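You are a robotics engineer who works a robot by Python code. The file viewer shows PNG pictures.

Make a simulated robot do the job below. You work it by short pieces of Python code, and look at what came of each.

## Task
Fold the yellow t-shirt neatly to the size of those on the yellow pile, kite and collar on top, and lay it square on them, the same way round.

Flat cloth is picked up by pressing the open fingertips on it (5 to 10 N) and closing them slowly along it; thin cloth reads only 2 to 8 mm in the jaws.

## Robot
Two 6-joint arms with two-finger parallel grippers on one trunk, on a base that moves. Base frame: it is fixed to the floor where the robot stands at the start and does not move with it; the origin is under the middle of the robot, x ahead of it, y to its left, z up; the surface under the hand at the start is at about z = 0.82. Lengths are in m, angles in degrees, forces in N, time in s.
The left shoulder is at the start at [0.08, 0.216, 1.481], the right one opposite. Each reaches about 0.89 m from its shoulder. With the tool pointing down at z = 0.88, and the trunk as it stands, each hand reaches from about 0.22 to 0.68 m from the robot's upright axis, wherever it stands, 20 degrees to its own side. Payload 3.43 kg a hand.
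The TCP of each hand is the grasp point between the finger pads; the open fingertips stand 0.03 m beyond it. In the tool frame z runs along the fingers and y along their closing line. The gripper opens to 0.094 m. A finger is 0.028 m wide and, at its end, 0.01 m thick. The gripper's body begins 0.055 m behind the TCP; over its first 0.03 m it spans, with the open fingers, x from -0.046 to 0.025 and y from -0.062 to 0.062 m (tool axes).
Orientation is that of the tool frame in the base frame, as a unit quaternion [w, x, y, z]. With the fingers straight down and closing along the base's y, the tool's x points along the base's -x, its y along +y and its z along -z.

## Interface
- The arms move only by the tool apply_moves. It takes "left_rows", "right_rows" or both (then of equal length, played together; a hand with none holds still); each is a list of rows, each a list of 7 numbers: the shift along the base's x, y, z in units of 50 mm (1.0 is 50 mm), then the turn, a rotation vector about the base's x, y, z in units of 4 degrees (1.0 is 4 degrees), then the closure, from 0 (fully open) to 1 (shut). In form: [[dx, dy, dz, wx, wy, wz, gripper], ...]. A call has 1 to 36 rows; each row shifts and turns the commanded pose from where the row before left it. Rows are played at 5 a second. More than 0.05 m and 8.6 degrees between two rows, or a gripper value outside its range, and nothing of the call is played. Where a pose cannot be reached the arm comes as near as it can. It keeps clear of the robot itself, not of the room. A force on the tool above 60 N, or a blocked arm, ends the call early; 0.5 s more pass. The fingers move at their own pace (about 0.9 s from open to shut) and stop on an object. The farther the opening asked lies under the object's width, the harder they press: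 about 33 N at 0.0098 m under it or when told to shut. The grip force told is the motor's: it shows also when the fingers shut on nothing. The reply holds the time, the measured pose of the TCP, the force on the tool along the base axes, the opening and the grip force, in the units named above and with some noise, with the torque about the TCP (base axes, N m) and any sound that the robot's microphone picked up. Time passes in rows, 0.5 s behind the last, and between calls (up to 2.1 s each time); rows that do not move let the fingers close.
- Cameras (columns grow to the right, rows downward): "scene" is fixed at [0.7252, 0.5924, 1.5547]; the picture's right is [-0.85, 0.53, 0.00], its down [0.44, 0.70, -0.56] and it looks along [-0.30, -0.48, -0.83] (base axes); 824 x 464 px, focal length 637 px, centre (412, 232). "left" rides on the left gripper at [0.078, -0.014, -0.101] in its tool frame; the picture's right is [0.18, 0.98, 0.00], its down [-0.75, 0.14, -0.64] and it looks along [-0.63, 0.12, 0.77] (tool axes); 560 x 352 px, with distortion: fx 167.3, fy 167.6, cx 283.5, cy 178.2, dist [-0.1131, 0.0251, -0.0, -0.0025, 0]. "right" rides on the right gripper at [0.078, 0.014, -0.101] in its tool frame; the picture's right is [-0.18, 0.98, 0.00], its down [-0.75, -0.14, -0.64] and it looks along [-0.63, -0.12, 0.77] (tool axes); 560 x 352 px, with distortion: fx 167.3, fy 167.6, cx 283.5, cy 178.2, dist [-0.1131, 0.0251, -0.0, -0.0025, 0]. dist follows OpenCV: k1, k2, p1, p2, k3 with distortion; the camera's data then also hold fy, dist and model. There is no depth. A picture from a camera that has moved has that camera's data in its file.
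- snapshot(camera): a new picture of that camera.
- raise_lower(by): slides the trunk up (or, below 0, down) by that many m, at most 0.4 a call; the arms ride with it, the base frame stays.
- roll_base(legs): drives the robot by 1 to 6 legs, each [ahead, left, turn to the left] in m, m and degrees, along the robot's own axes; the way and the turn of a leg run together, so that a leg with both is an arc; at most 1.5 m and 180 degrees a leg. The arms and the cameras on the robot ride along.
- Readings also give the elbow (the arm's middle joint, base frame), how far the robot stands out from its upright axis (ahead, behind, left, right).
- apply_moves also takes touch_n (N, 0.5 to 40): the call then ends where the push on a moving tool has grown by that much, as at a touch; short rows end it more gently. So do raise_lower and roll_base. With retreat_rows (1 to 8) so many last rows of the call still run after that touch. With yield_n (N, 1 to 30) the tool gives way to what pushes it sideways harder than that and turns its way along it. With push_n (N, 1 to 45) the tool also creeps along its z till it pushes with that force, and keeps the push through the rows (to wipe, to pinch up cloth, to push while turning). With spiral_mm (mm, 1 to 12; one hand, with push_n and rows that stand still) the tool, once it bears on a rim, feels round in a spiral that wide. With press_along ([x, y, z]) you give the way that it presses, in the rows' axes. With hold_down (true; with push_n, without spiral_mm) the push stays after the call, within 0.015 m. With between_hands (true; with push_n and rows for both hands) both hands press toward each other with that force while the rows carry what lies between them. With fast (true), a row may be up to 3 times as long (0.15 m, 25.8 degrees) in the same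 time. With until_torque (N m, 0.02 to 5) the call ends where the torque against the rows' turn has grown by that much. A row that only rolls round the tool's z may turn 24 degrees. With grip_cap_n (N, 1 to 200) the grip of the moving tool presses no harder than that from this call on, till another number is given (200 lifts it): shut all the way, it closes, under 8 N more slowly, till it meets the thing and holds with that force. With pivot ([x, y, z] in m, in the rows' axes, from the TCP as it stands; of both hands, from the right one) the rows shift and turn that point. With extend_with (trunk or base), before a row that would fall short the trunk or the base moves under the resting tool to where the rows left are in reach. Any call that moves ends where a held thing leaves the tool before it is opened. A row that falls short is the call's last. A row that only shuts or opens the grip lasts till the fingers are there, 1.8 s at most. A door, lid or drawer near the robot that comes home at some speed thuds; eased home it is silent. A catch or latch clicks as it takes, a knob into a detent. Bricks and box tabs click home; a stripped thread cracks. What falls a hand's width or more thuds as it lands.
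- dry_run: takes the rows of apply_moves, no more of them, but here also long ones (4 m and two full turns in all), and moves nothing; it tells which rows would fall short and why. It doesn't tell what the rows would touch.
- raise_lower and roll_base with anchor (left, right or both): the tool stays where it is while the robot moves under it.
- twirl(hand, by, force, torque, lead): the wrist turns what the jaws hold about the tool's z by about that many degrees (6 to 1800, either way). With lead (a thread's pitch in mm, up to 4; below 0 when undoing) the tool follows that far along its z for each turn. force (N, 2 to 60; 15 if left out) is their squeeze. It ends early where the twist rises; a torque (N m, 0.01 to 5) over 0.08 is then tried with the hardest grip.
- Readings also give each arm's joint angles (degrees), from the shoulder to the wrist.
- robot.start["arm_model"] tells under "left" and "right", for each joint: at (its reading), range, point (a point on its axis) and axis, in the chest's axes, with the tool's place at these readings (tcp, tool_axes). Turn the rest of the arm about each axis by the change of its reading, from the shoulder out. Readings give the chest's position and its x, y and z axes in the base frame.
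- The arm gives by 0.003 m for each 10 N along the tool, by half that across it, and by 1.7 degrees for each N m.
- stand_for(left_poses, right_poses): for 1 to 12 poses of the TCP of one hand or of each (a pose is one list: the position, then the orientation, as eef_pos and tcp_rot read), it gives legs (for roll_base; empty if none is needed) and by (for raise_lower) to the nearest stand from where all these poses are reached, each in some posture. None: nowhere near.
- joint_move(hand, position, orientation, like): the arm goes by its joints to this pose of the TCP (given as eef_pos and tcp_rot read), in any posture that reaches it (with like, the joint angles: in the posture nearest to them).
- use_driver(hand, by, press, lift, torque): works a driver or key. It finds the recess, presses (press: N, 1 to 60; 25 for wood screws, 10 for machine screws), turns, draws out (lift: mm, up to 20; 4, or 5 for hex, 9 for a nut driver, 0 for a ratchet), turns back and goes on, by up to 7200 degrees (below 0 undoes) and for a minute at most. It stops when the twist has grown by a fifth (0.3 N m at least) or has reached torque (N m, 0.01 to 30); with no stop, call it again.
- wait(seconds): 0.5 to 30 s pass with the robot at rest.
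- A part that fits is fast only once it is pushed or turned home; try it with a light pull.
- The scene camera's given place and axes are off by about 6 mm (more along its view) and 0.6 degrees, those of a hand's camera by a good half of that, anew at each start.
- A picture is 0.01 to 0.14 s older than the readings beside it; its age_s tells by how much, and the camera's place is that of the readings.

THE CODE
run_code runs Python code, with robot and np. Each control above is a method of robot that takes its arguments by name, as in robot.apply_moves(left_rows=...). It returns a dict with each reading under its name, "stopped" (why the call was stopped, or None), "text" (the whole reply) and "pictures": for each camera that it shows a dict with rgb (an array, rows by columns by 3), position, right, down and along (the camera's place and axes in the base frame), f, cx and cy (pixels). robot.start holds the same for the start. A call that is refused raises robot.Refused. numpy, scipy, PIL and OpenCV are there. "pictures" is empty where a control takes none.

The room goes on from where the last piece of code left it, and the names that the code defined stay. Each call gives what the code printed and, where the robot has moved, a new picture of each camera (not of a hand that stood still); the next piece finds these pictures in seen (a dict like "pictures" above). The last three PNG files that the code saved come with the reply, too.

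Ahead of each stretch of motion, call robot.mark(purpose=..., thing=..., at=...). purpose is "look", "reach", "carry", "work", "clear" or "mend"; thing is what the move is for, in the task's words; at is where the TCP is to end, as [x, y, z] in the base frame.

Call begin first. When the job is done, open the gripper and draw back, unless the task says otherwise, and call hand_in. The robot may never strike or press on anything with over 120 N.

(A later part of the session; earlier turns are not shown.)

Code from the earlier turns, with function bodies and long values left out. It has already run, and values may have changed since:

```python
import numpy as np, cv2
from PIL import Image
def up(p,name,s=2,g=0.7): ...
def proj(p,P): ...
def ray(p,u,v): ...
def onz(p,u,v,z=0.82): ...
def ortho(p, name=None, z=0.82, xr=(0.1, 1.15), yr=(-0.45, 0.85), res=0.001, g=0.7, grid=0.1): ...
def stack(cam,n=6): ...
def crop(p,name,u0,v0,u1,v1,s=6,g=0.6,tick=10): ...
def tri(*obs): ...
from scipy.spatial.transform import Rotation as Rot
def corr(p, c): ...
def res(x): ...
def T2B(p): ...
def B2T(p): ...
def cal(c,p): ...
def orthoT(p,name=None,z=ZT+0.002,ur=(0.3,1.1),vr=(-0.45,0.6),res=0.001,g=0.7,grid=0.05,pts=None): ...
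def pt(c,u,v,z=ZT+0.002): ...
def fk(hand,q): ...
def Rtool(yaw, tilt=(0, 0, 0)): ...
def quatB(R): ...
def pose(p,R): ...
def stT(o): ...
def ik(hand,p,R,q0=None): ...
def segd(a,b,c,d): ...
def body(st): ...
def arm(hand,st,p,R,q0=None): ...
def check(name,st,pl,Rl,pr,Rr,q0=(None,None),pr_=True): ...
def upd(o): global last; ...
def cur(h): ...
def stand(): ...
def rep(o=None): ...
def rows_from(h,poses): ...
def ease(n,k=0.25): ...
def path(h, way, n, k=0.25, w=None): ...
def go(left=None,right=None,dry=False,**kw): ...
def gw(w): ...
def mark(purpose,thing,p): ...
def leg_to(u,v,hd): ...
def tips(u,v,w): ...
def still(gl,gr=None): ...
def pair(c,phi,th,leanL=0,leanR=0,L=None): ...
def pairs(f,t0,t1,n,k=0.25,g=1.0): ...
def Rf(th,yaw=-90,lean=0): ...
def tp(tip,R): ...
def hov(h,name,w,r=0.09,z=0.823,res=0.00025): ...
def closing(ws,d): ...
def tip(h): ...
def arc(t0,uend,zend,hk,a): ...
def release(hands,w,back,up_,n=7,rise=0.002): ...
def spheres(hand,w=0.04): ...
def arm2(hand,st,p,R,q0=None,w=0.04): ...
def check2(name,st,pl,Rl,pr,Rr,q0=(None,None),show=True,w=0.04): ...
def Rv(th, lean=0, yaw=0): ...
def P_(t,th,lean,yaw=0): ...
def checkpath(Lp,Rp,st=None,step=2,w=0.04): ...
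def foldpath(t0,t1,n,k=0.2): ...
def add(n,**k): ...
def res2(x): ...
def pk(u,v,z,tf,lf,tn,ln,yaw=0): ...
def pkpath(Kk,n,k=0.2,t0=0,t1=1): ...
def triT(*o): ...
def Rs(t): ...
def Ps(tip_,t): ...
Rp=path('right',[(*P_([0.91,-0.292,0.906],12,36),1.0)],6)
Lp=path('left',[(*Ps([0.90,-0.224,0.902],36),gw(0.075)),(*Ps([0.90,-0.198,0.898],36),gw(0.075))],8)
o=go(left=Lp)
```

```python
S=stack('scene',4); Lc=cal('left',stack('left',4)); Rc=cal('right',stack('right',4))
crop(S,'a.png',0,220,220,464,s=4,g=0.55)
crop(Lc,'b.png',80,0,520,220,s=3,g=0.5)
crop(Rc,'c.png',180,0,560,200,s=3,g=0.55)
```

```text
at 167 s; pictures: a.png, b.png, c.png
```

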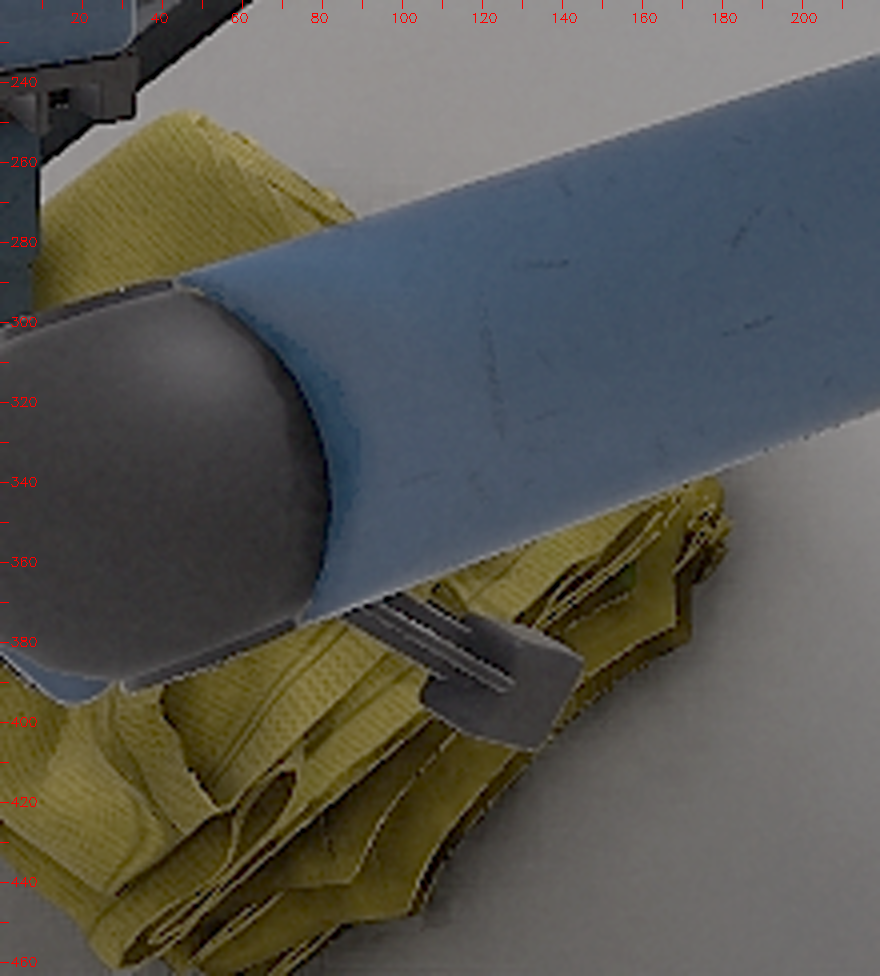

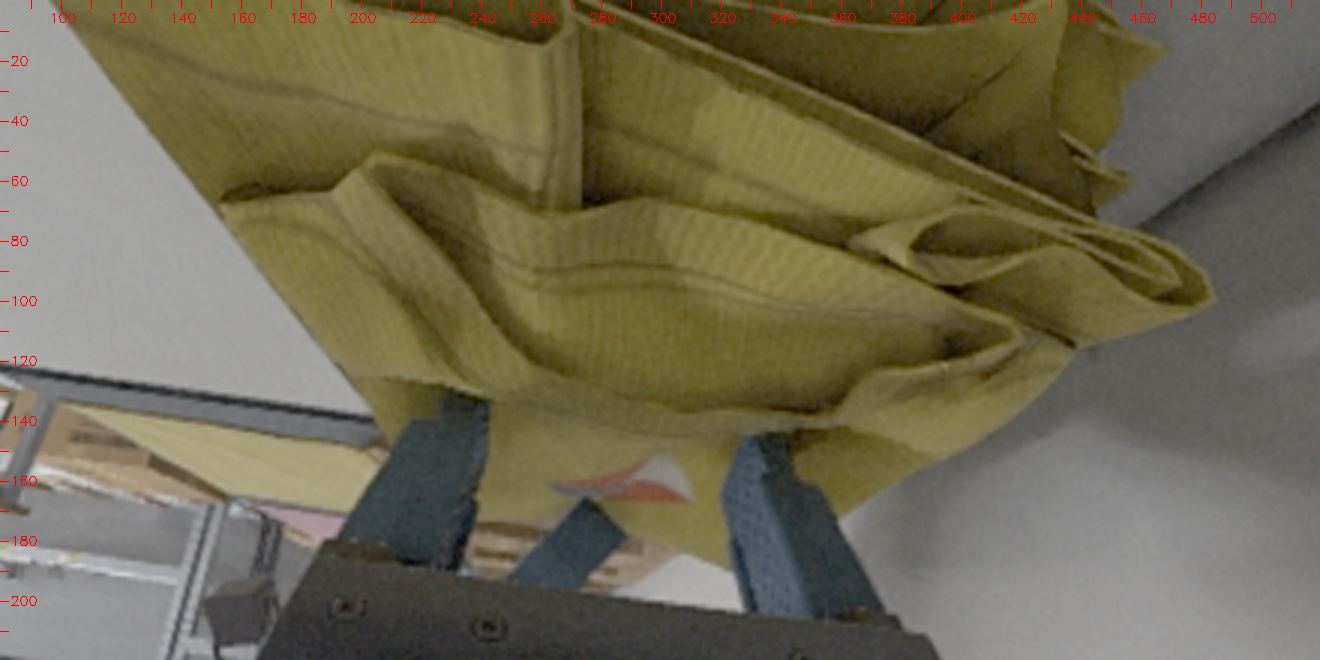

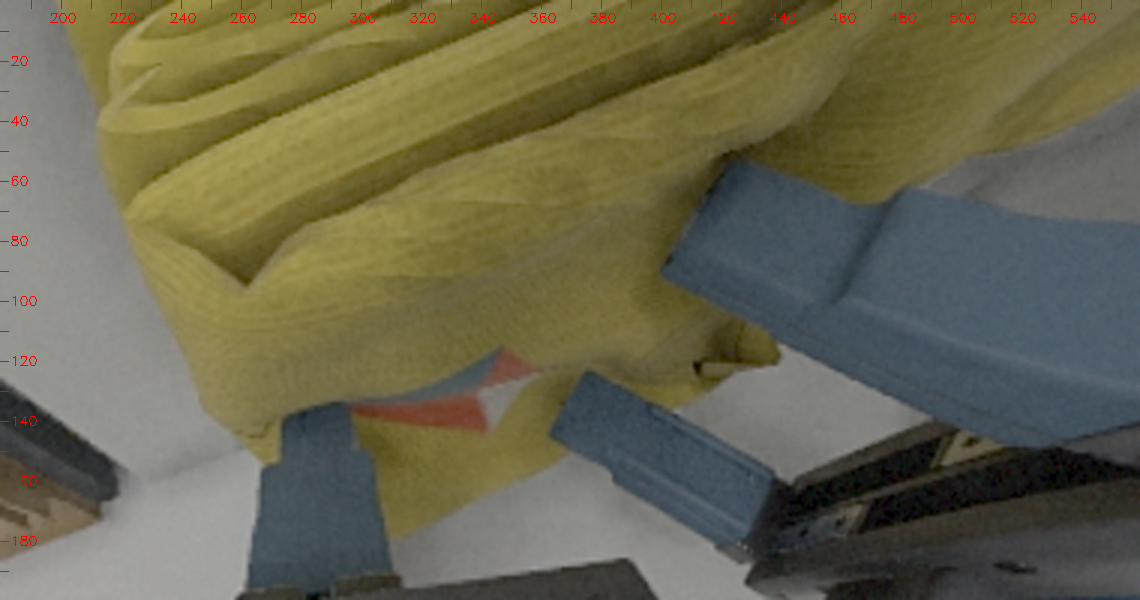

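```python
g=gw(0.075)
Lp=path('left',[(*Ps([0.899,-0.185,0.9045],36),g),(*Ps([0.899,-0.125,0.9055],36),g),(*Ps([0.899,-0.105,0.912],36),g),(*Ps([0.895,-0.075,0.955],36),g)],16)
o=go(left=Lp)
S=stack('scene',4); Lc=cal('left',stack('left',4)); Rc=cal('right',stack('right',4))
crop(S,'a.png',0,220,220,464,s=4,g=0.55)
crop(Lc,'b.png',140,30,460,220,s=4,g=0.5)
crop(Rc,'c.png',180,0,560,200,s=3,g=0.55)
```

```text
stopped: None t 171.1 []
left tcp [ 0.8954 -0.0559  0.9768] tip [ 0.8955 -0.0733  0.9524] z [ 0.   -0.58 -0.81] y [1.   0.01 0.  ] F [ 0.5  0.  -0.9] w 0.0739 g 0.0 [   8.   44.    0.   72.   36. -104.  -64.]
right tcp [ 0.8926 -0.2964  0.9223] tip [ 0.9103 -0.2914  0.8986] z [ 0.59  0.17 -0.79] y [-0.    0.98  0.21] F [ 0.9 -0.4  4.7] w 0.0 g 13.5 [-10.  46.   0.  57.  17. -70.  -8.]
stand [ 1.77e-01  1.40e-02 -2.03e+01 -2.10e-01]
at 171 s; pictures: scene, left, a.png, b.png, c.png
```

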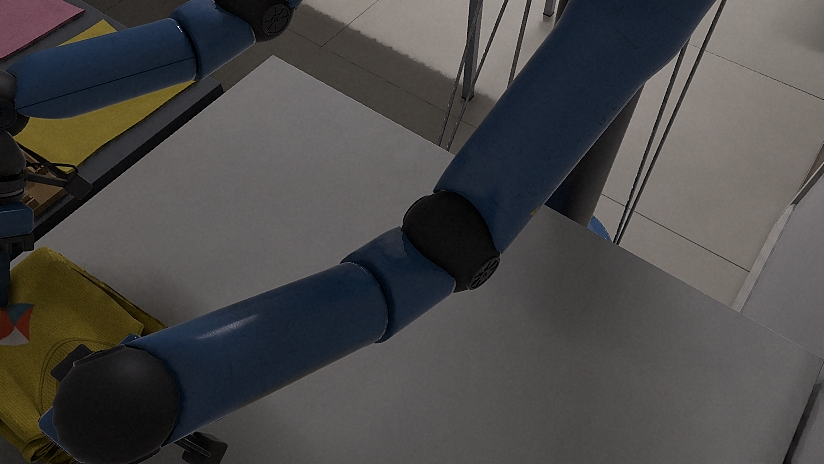

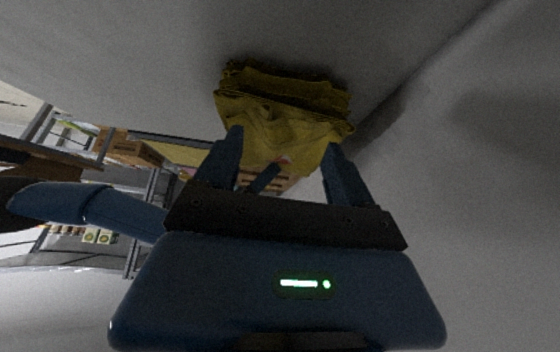

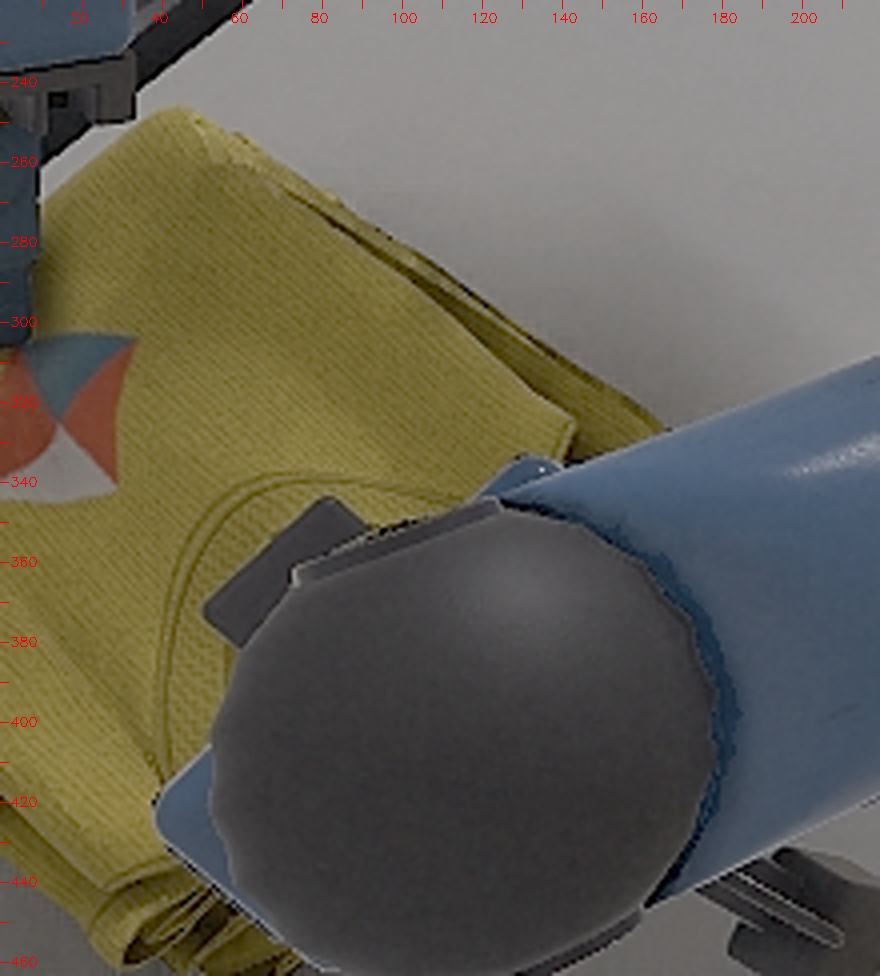

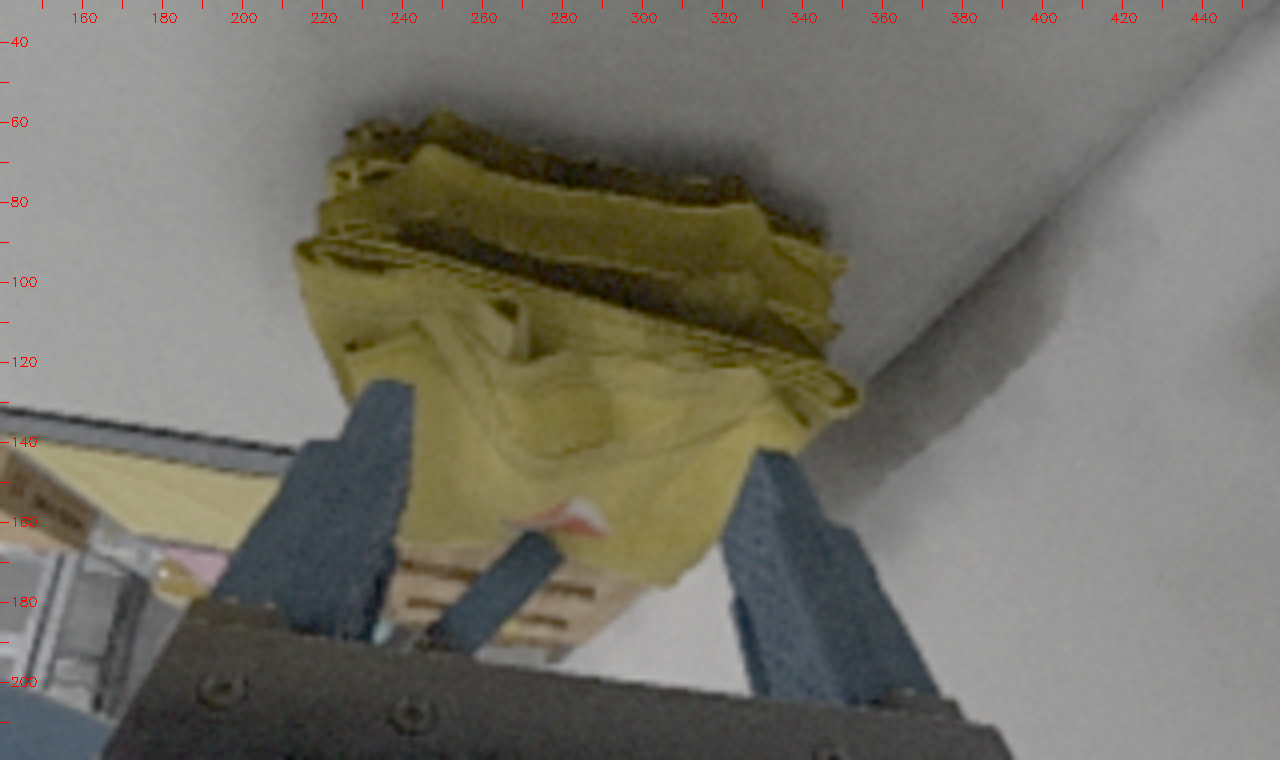

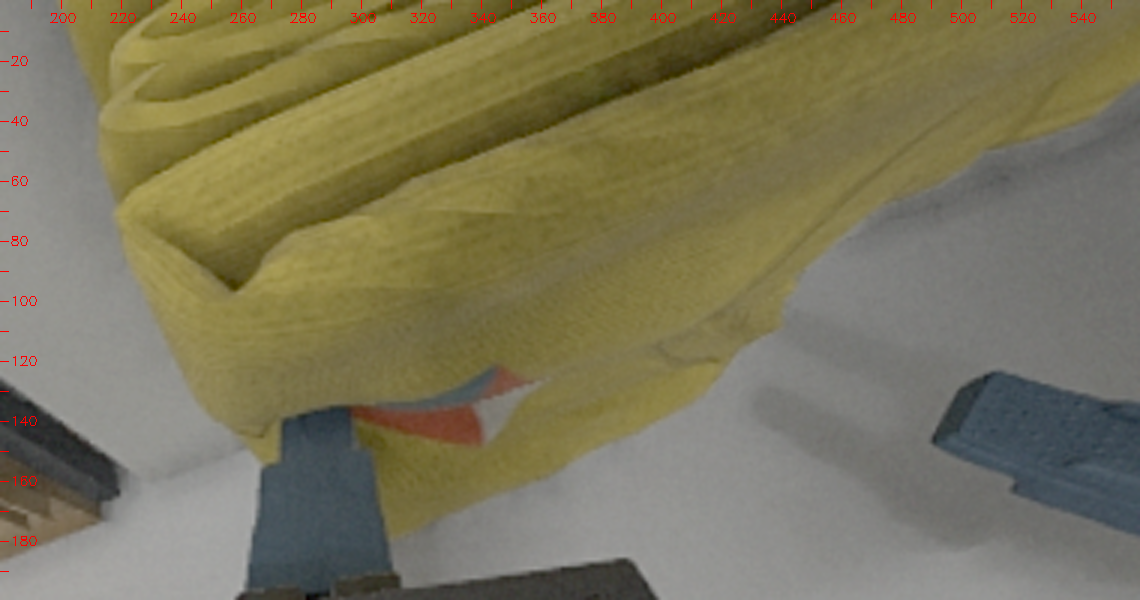

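```python
Lp=path('left',[(*Ps([0.85,-0.02,0.985],30),gw(0.085)),(*Ps([0.70,0.08,0.99],20),0.0)],14)
Rp=path('right',[(*P_([0.908,-0.292,0.925],12,36),1.0),(*P_([0.885,-0.292,0.965],10,34),1.0)],14)
checkpath(Lp,Rp,step=3,w=0.09)
mark('clear','yellow t-shirt',Lp[-1][0])
o=go(left=Lp,right=Rp)
S=stack('scene',4); Lc=cal('left',stack('left',4)); Rc=cal('right',stack('right',4))
crop(S,'a.png',0,220,220,464,s=4,g=0.55)
up(Lc,'b.png',2,0.55)
crop(Rc,'c.png',180,0,500,200,s=4,g=0.55)
```

```text
0        eL 0.000 eR 0.000 gap 0.155 body 0.065 zmin 0.939 umax 0.964 [   8.   44.   72.   36. -105.  -64.] [ -9.  46.  57.  17. -69.  -8.]
3        eL 0.000 eR 0.000 gap 0.189 body 0.065 zmin 0.955 umax 0.935 [  10.   41.   85.   35. -115.  -61.] [ -9.  47.  59.  17. -72.  -7.]
6        eL 0.039 eR 0.000 gap 0.223 body 0.065 zmin 0.924 umax 0.898 [  13.   31.  102.   35. -115.  -60.] [ -9.  47.  62.  16. -76.  -6.]
9        eL 0.070 eR 0.000 gap 0.266 body 0.065 zmin 0.885 umax 0.890 [  16.   19.  120.   35. -115.  -61.] [ -9.  47.  67.  15. -80.  -6.]
12       eL 0.087 eR 0.000 gap 0.300 body 0.065 zmin 0.864 umax 0.881 [  18.    9.  132.   32. -115.  -64.] [-10.  46.  70.  14. -84.  -5.]
13       eL 0.088 eR 0.000 gap 0.303 body 0.065 zmin 0.863 umax 0.880 [  18.    9.  133.   32. -115.  -64.] [-10.  46.  71.  14. -84.  -5.]
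DRY [(np.float64(0.51), np.float64(1.7)), (np.float64(0.15), np.float64(0.4))] left hand would fall short: row 5, 6, 7, 8, 9, 10, 11, 12, 13 (row 5: joint 5 at its end (1 is at the shoulder); short by 0.022 m and 2.0 degrees; the last pose is in reach with the trunk moved by 0.2 m; with extend_with the robot looks for a place from which the rows are in reach)
at 171 s; pictures: scene, a.png, b.png, c.png
```

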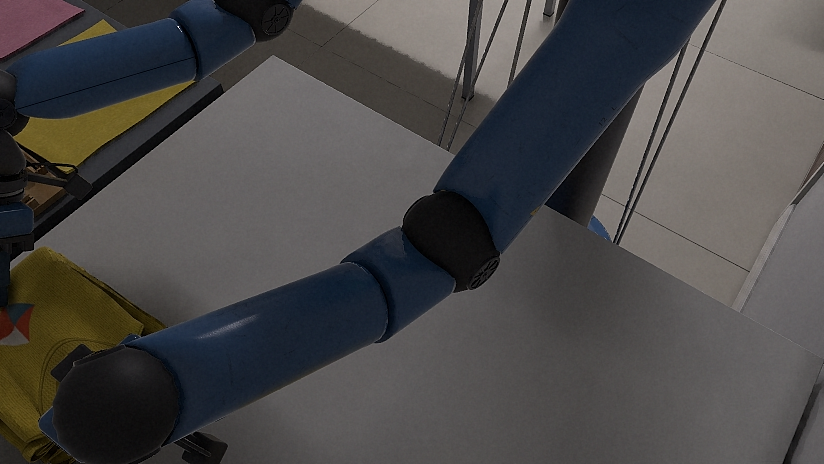

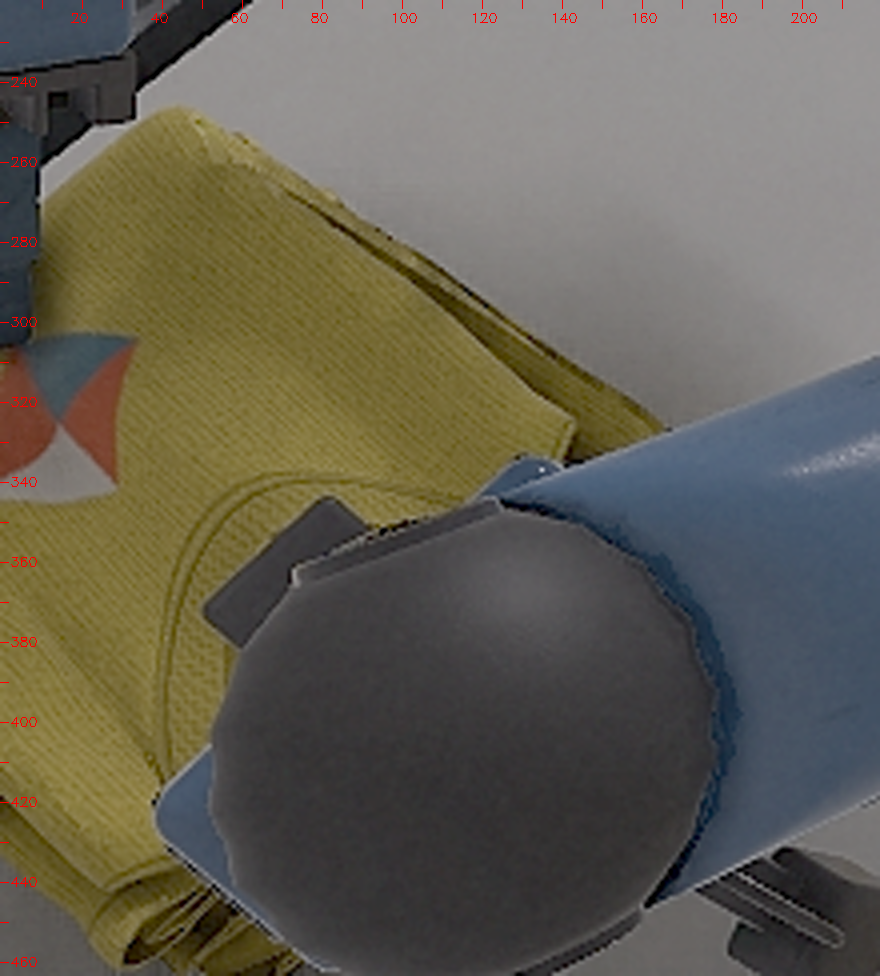

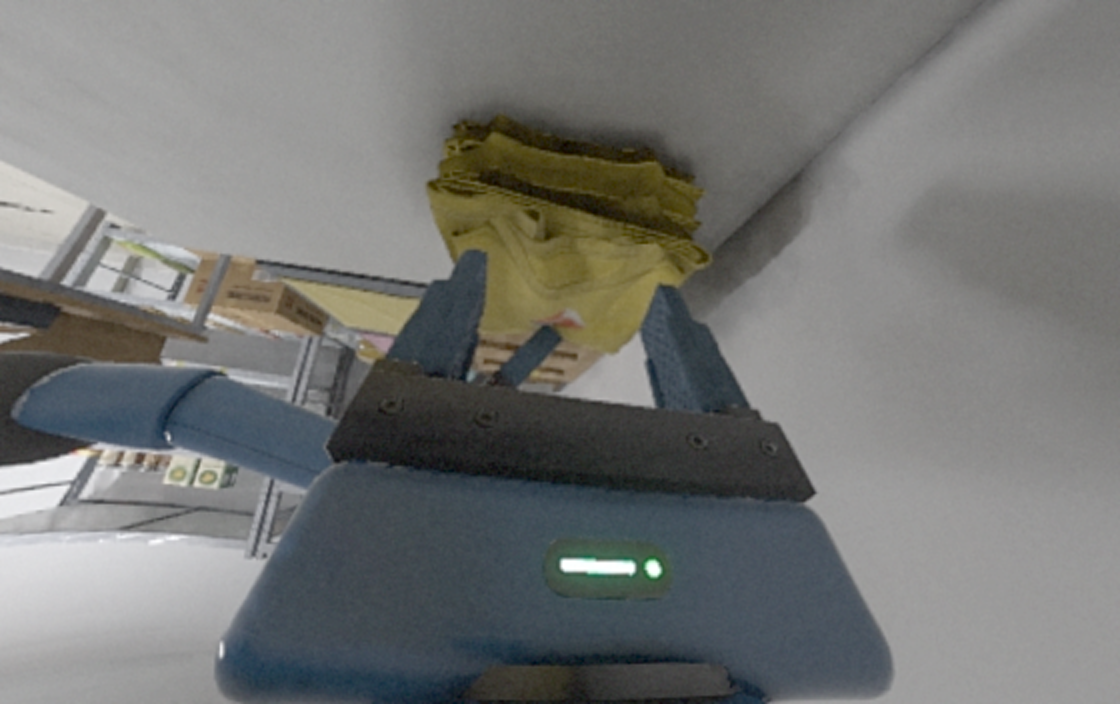

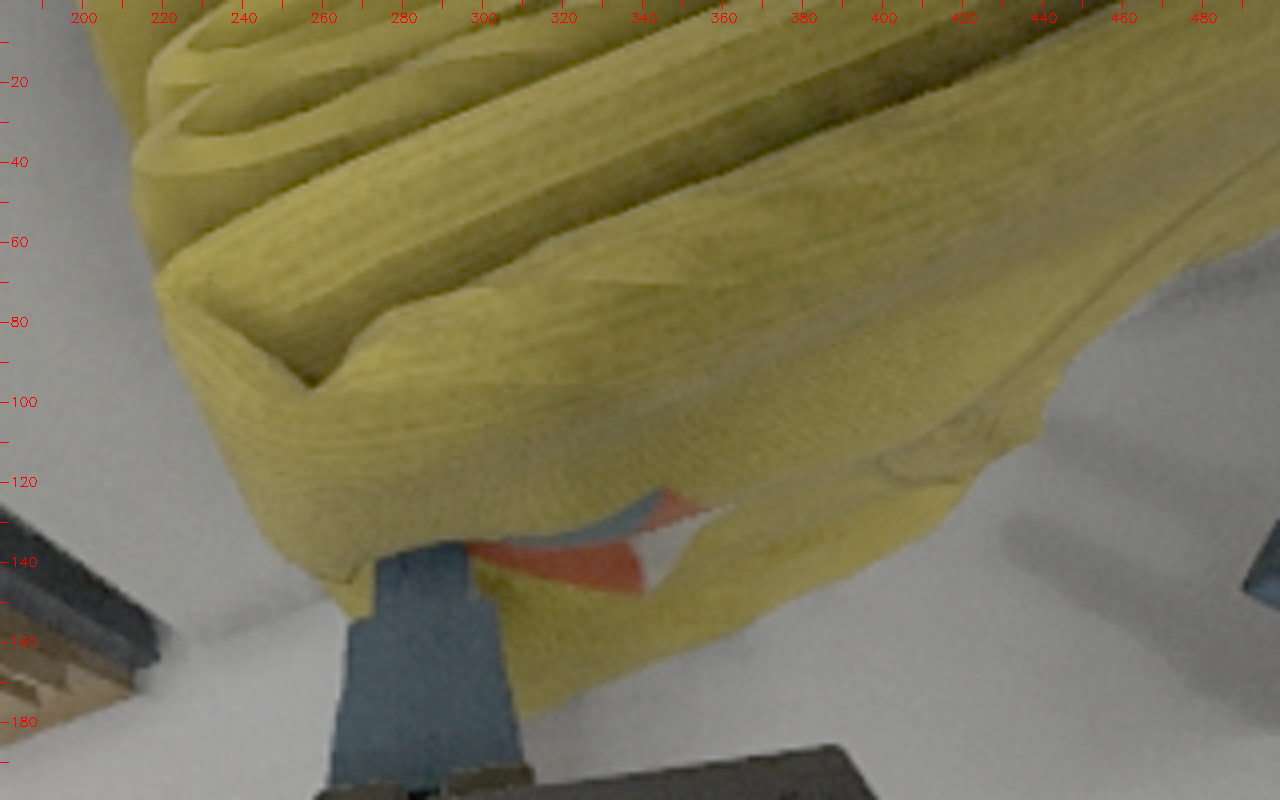

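```python
def Pl(tip_,t,lean):
    R=Rot.from_euler('y',-lean,degrees=True).as_matrix()@Rs(t); return tp(tip_,R),R
Lp=path('left',[(*Pl([0.84,0.09,0.965],34,16),0.0)],12)
Rp=path('right',[(*P_([0.908,-0.292,0.925],12,36),1.0),(*P_([0.885,-0.292,0.965],10,34),1.0)],12)
checkpath(Lp,Rp,step=3,w=0.09)
mark('clear','yellow t-shirt',Lp[-1][0])
o=go(left=Lp,right=Rp)
if o is not None:
    S=stack('scene',4); Lc=cal('left',stack('left',4)); Rc=cal('right',stack('right',4))
    crop(S,'a.png',0,220,220,464,s=4,g=0.55)
    up(Lc,'b.png',2,0.55)
    crop(Rc,'c.png',180,0,500,200,s=4,g=0.55)
```

```text
0        eL 0.000 eR 0.000 gap 0.156 body 0.065 zmin 0.940 umax 0.965 [   8.   44.   72.   36. -104.  -65.] [ -9.  46.  57.  17. -70.  -8.]
3        eL 0.000 eR 0.000 gap 0.193 body 0.065 zmin 0.956 umax 0.944 [  12.   39.   83.   36. -108.  -67.] [ -9.  47.  60.  17. -73.  -7.]
6        eL 0.000 eR 0.000 gap 0.244 body 0.065 zmin 0.932 umax 0.917 [  17.   33.   95.   37. -111.  -71.] [ -9.  47.  64.  16. -77.  -6.]
9        eL 0.000 eR 0.000 gap 0.294 body 0.065 zmin 0.915 umax 0.891 [  23.   28.  103.   38. -113.  -76.] [-10.  46.  69.  15. -83.  -5.]
11       eL 0.000 eR 0.000 gap 0.306 body 0.065 zmin 0.912 umax 0.885 [  24.   28.  105.   39. -113.  -77.] [-10.  46.  71.  14. -84.  -5.]
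stopped: None t 173.7 []
left tcp [0.8336 0.1062 0.9882] tip [0.8404 0.0895 0.9643] z [ 0.23 -0.56 -0.8 ] y [ 0.96 -0.    0.28] F [ 0.5  1.2 -1.8] w 0.0909 g 0.1 [  24.   27.    0.  105.   38. -114.  -77.]
right tcp [ 0.8684 -0.2967  0.9873] tip [ 0.8851 -0.2924  0.9628] z [ 0.56  0.14 -0.82] y [0.01 0.98 0.18] F [ 0.  -3.4 -0.8] w 0.0 g 13.0 [-10.  46.   0.  71.  14. -84.  -5.]
stand [ 1.77e-01  1.40e-02 -2.03e+01 -2.10e-01]
at 174 s; pictures: scene, right, left, a.png, b.png, c.png
```

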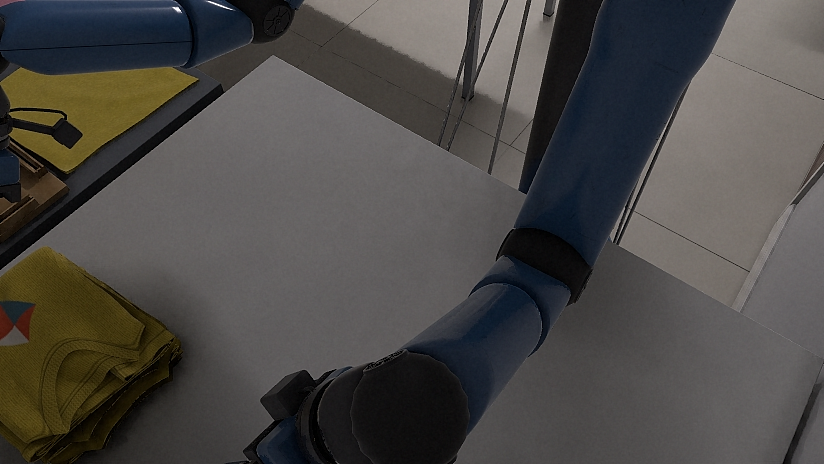

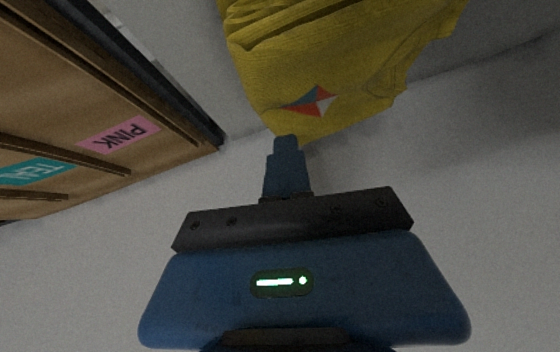

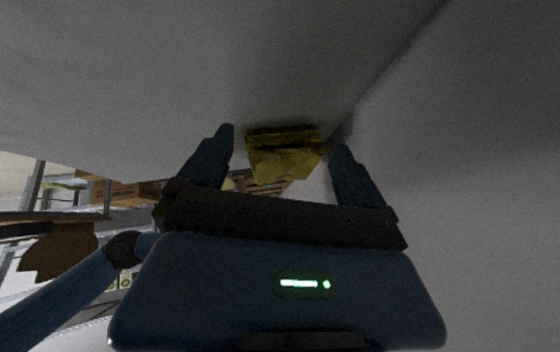

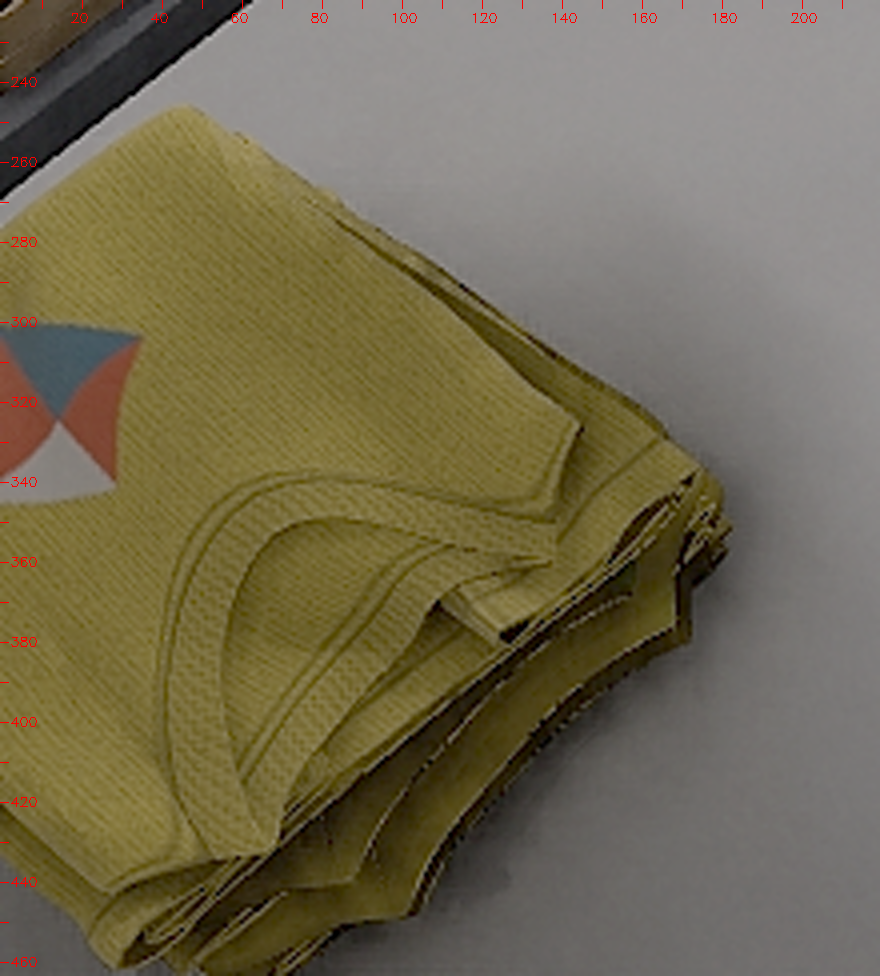

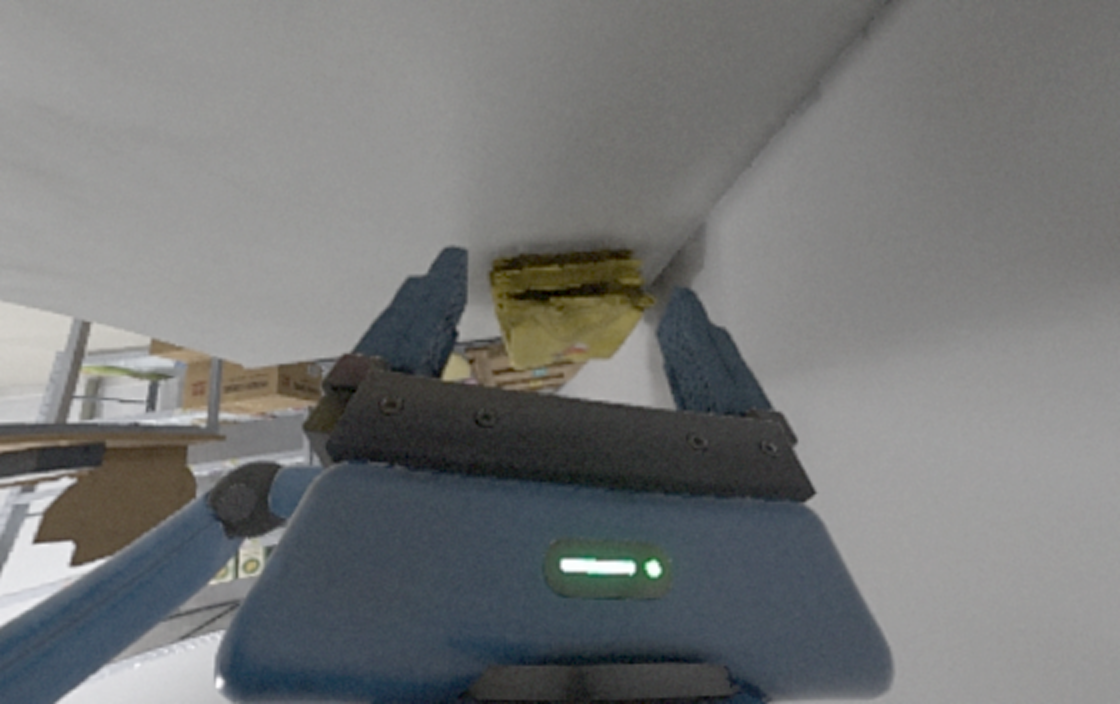

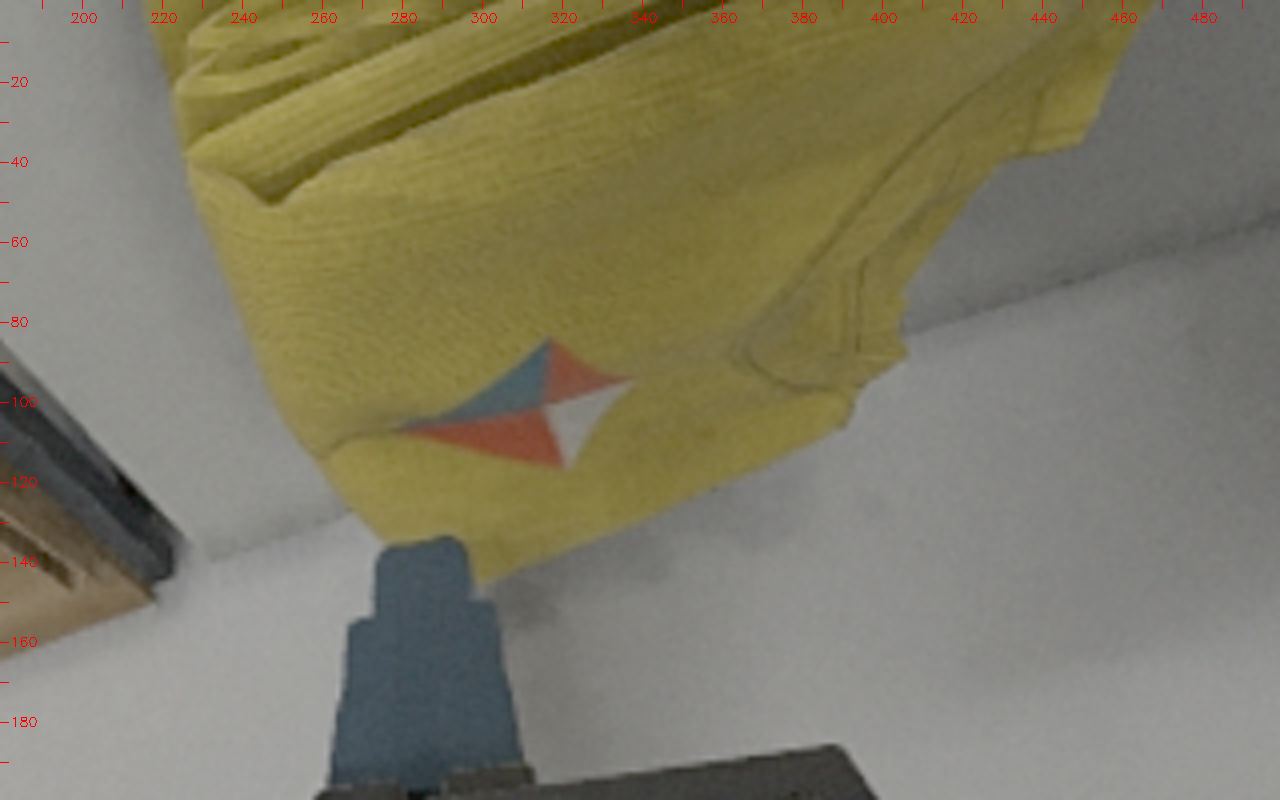

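```python
Sc=cal('scene',S)
for nm,a,b in [('kite near',(35,304),(317,85)),('kite top',(29,340),(337,94)),('kite c',(14,324),(315,101)),('neck far',(68,431),(406,88)),('collar low',(48,357),(365,86))]:
    print(nm,triT((Sc,*a),(Rc,*b)))
crop(Lc,'b.png',230,110,345,200,s=10,g=0.55)
orthoT(Sc,'o.png',z=0.895,ur=(0.76,1.03),vr=(-0.36,-0.04),res=0.0003,g=0.55,grid=0.02,pts=[(u,v) for u in (0.81,0.985) for v in (-0.314,-0.093)])
orthoT(Rc,'o2.png',z=0.90,ur=(0.76,1.03),vr=(-0.36,-0.04),res=0.0003,g=0.55,grid=0.02,pts=[(u,v) for u in (0.81,0.985) for v in (-0.314,-0.093)]);
```

```text
kite near (array([ 0.8788, -0.2397,  0.9071]), [0.0017, 0.0017])
kite top (array([ 0.9094, -0.2118,  0.9012]), [0.0015, 0.0015])
kite c (array([ 0.9075, -0.2403,  0.9029]), [0.0012, 0.0012])
neck far (array([ 0.9466, -0.0966,  0.8965]), [0.0018, 0.0018])
collar low (array([ 0.909 , -0.1766,  0.9027]), [0.0013, 0.0013])
at 174 s; pictures: b.png, o.png, o2.png
```

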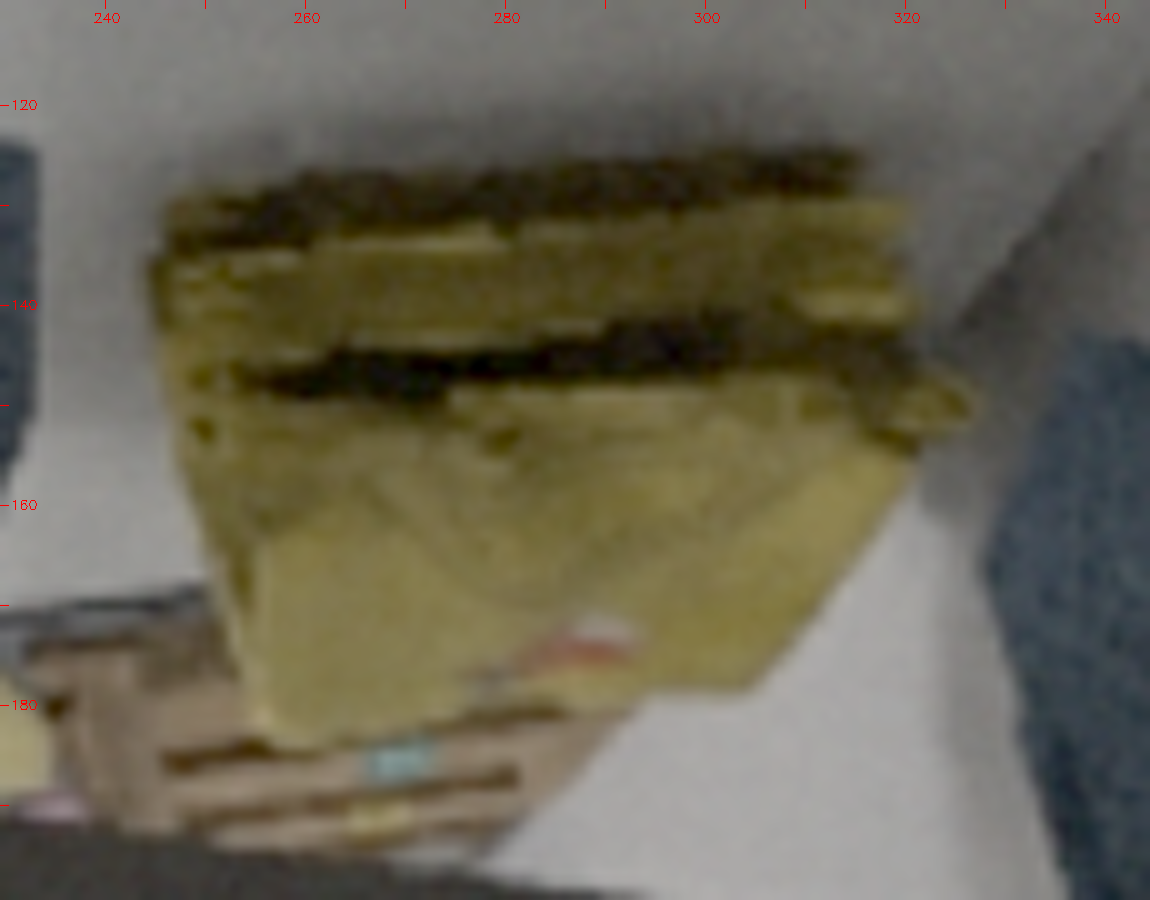

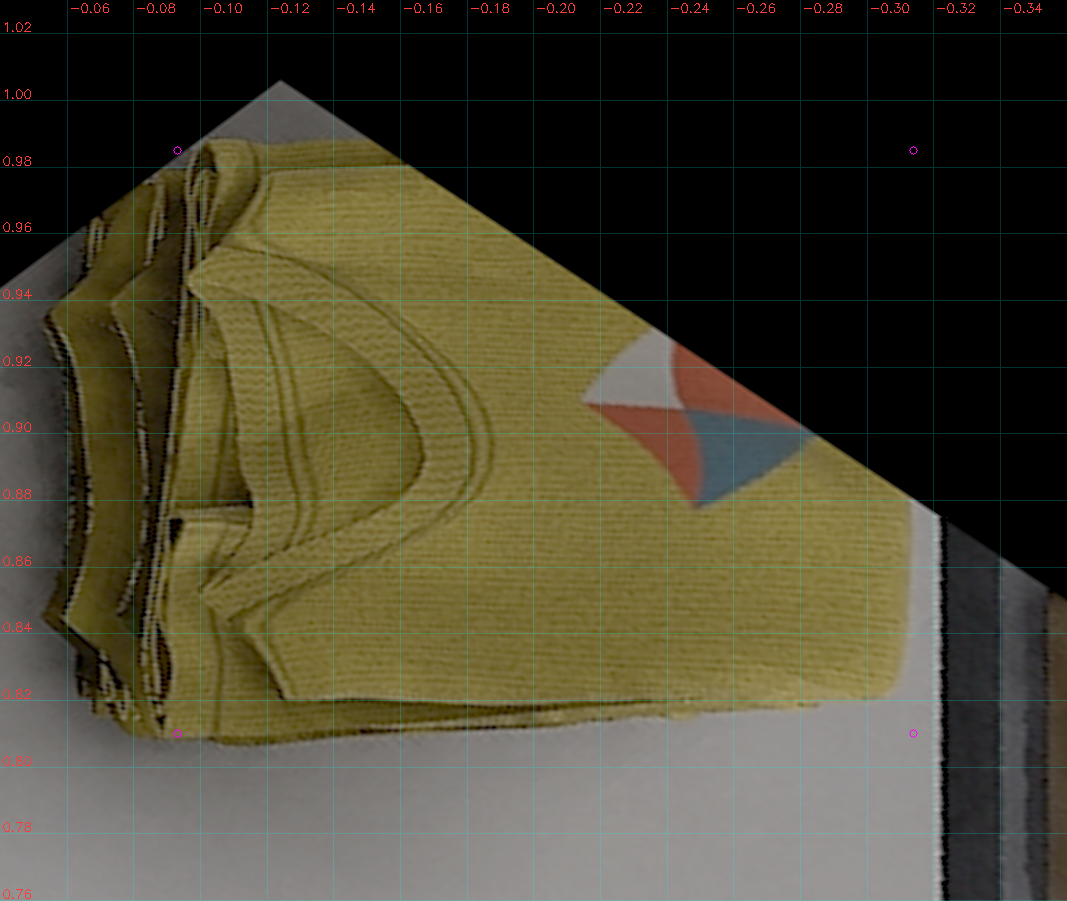

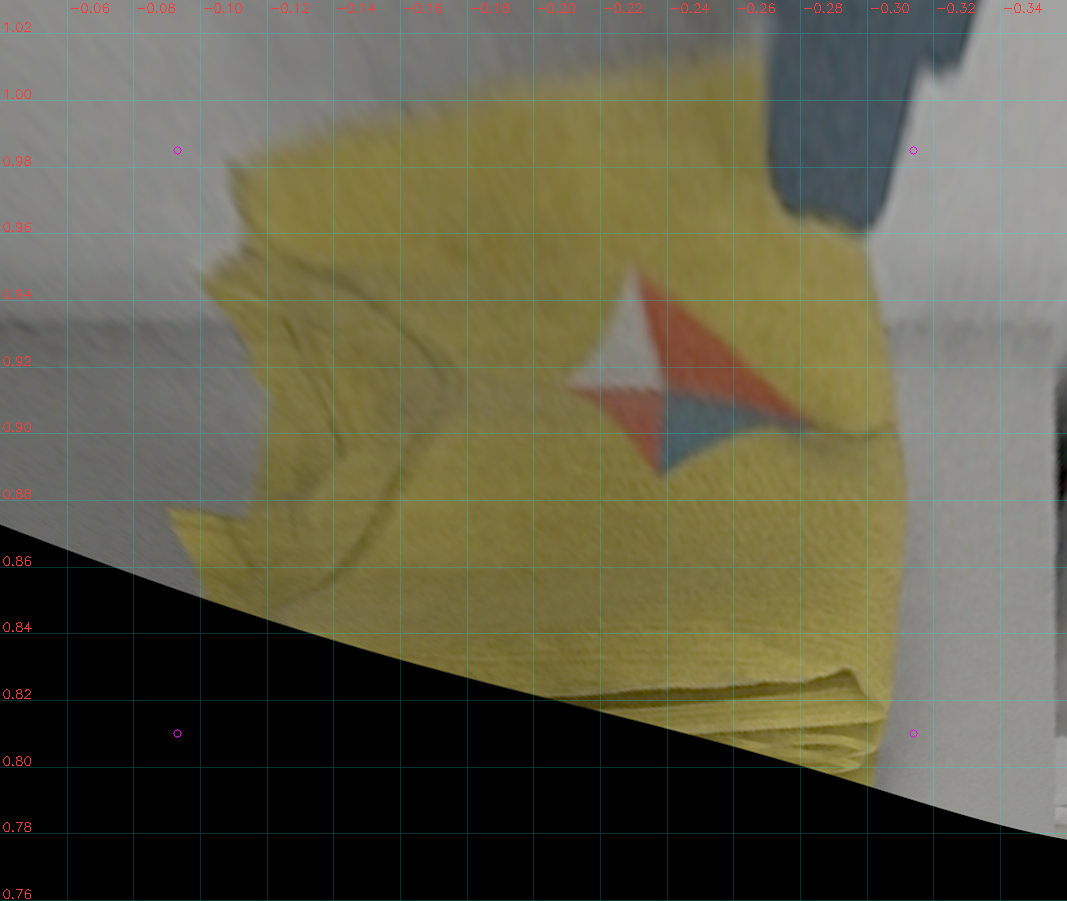

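```python
print('far corner',triT((Lc,304,178),(Rc,298,146)))
print('near corner',triT((Lc,257,184.5),(Rc,247,51),(Sc,47,246)))
print('near corner',triT((Rc,247,51),(Sc,47,247)))
print('far hem corner',triT((Lc,326.5,150),(Sc,28,460)))
print('near hem corner',triT((Lc,248,150),(Sc,173,338)))
for v0 in (-0.29,):
    for px in [(258,184.5),(270,183),(280,181),(290,179),(298,178.5),(304,178)]:
        a=pt(Lc,*px,0.90); c=B2T(np.array(Lc['position'])); d=a-c; t=(v0-c[1])/d[1]; print(px,(c+t*d).round(3))
```

```text
far corner (array([ 0.9772, -0.2725,  0.9157]), [0.0018, 0.0018])
near corner (array([ 0.8243, -0.2938,  0.9087]), [0.0027, 0.0011, 0.0024])
near corner (array([ 0.8239, -0.2941,  0.9065]), [0.0013, 0.0013])
far hem corner (array([ 0.9873, -0.1043,  0.8945]), [0.0002, 0.0002])
near hem corner (array([ 0.8104, -0.0974,  0.88  ]), [0.0006, 0.0006])
(258, 184.5) [ 0.83  -0.29   0.911]
(270, 183) [ 0.868 -0.29   0.911]
(280, 181) [ 0.901 -0.29   0.909]
(290, 179) [ 0.935 -0.29   0.907]
(298, 178.5) [ 0.962 -0.29   0.909]
(304, 178) [ 0.982 -0.29   0.91 ]
at 174 s; pictures: none, as the robot has not moved
```

```python
Rp=path('right',[(*P_([0.73,-0.25,0.975],4,30),0.0)],10)
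mark('clear','yellow t-shirt',Rp[-1][0])
o=go(right=Rp)
if o is not None:
    S=stack('scene',4); Rc=cal('right',stack('right',4))
    crop(S,'a.png',0,220,220,464,s=4,g=0.55)
    crop(Rc,'c.png',200,60,440,220,s=5,g=0.55)
    im0=robot.start['pictures']['scene']['rgb']
    Image.fromarray(np.vstack([(255*(im0/255.)**0.7).astype(np.uint8),(255*(S['rgb']/255.)**0.7).astype(np.uint8)])).save('cmp.png')
```

```text
stopped: None t 176.1 []
left tcp [0.8337 0.106  0.9882] tip [0.8406 0.0893 0.9643] z [ 0.23 -0.56 -0.8 ] y [ 0.96 -0.    0.28] F [ 0.5  1.  -1.8] w 0.0909 g 0.1 [  24.   27.    0.  105.   38. -113.  -77.]
right tcp [ 0.715  -0.2517  1.0019] tip [ 0.7299 -0.2498  0.976 ] z [ 0.5   0.06 -0.86] y [-0.    1.    0.07] F [-0.7 -1.9  0.9] w 0.092 g 0.0 [ -14.   27.    0.  111.    7. -109.   -1.]
stand [ 1.77e-01  1.40e-02 -2.03e+01 -2.10e-01]
at 176 s; pictures: scene, right, a.png, c.png, cmp.png
```

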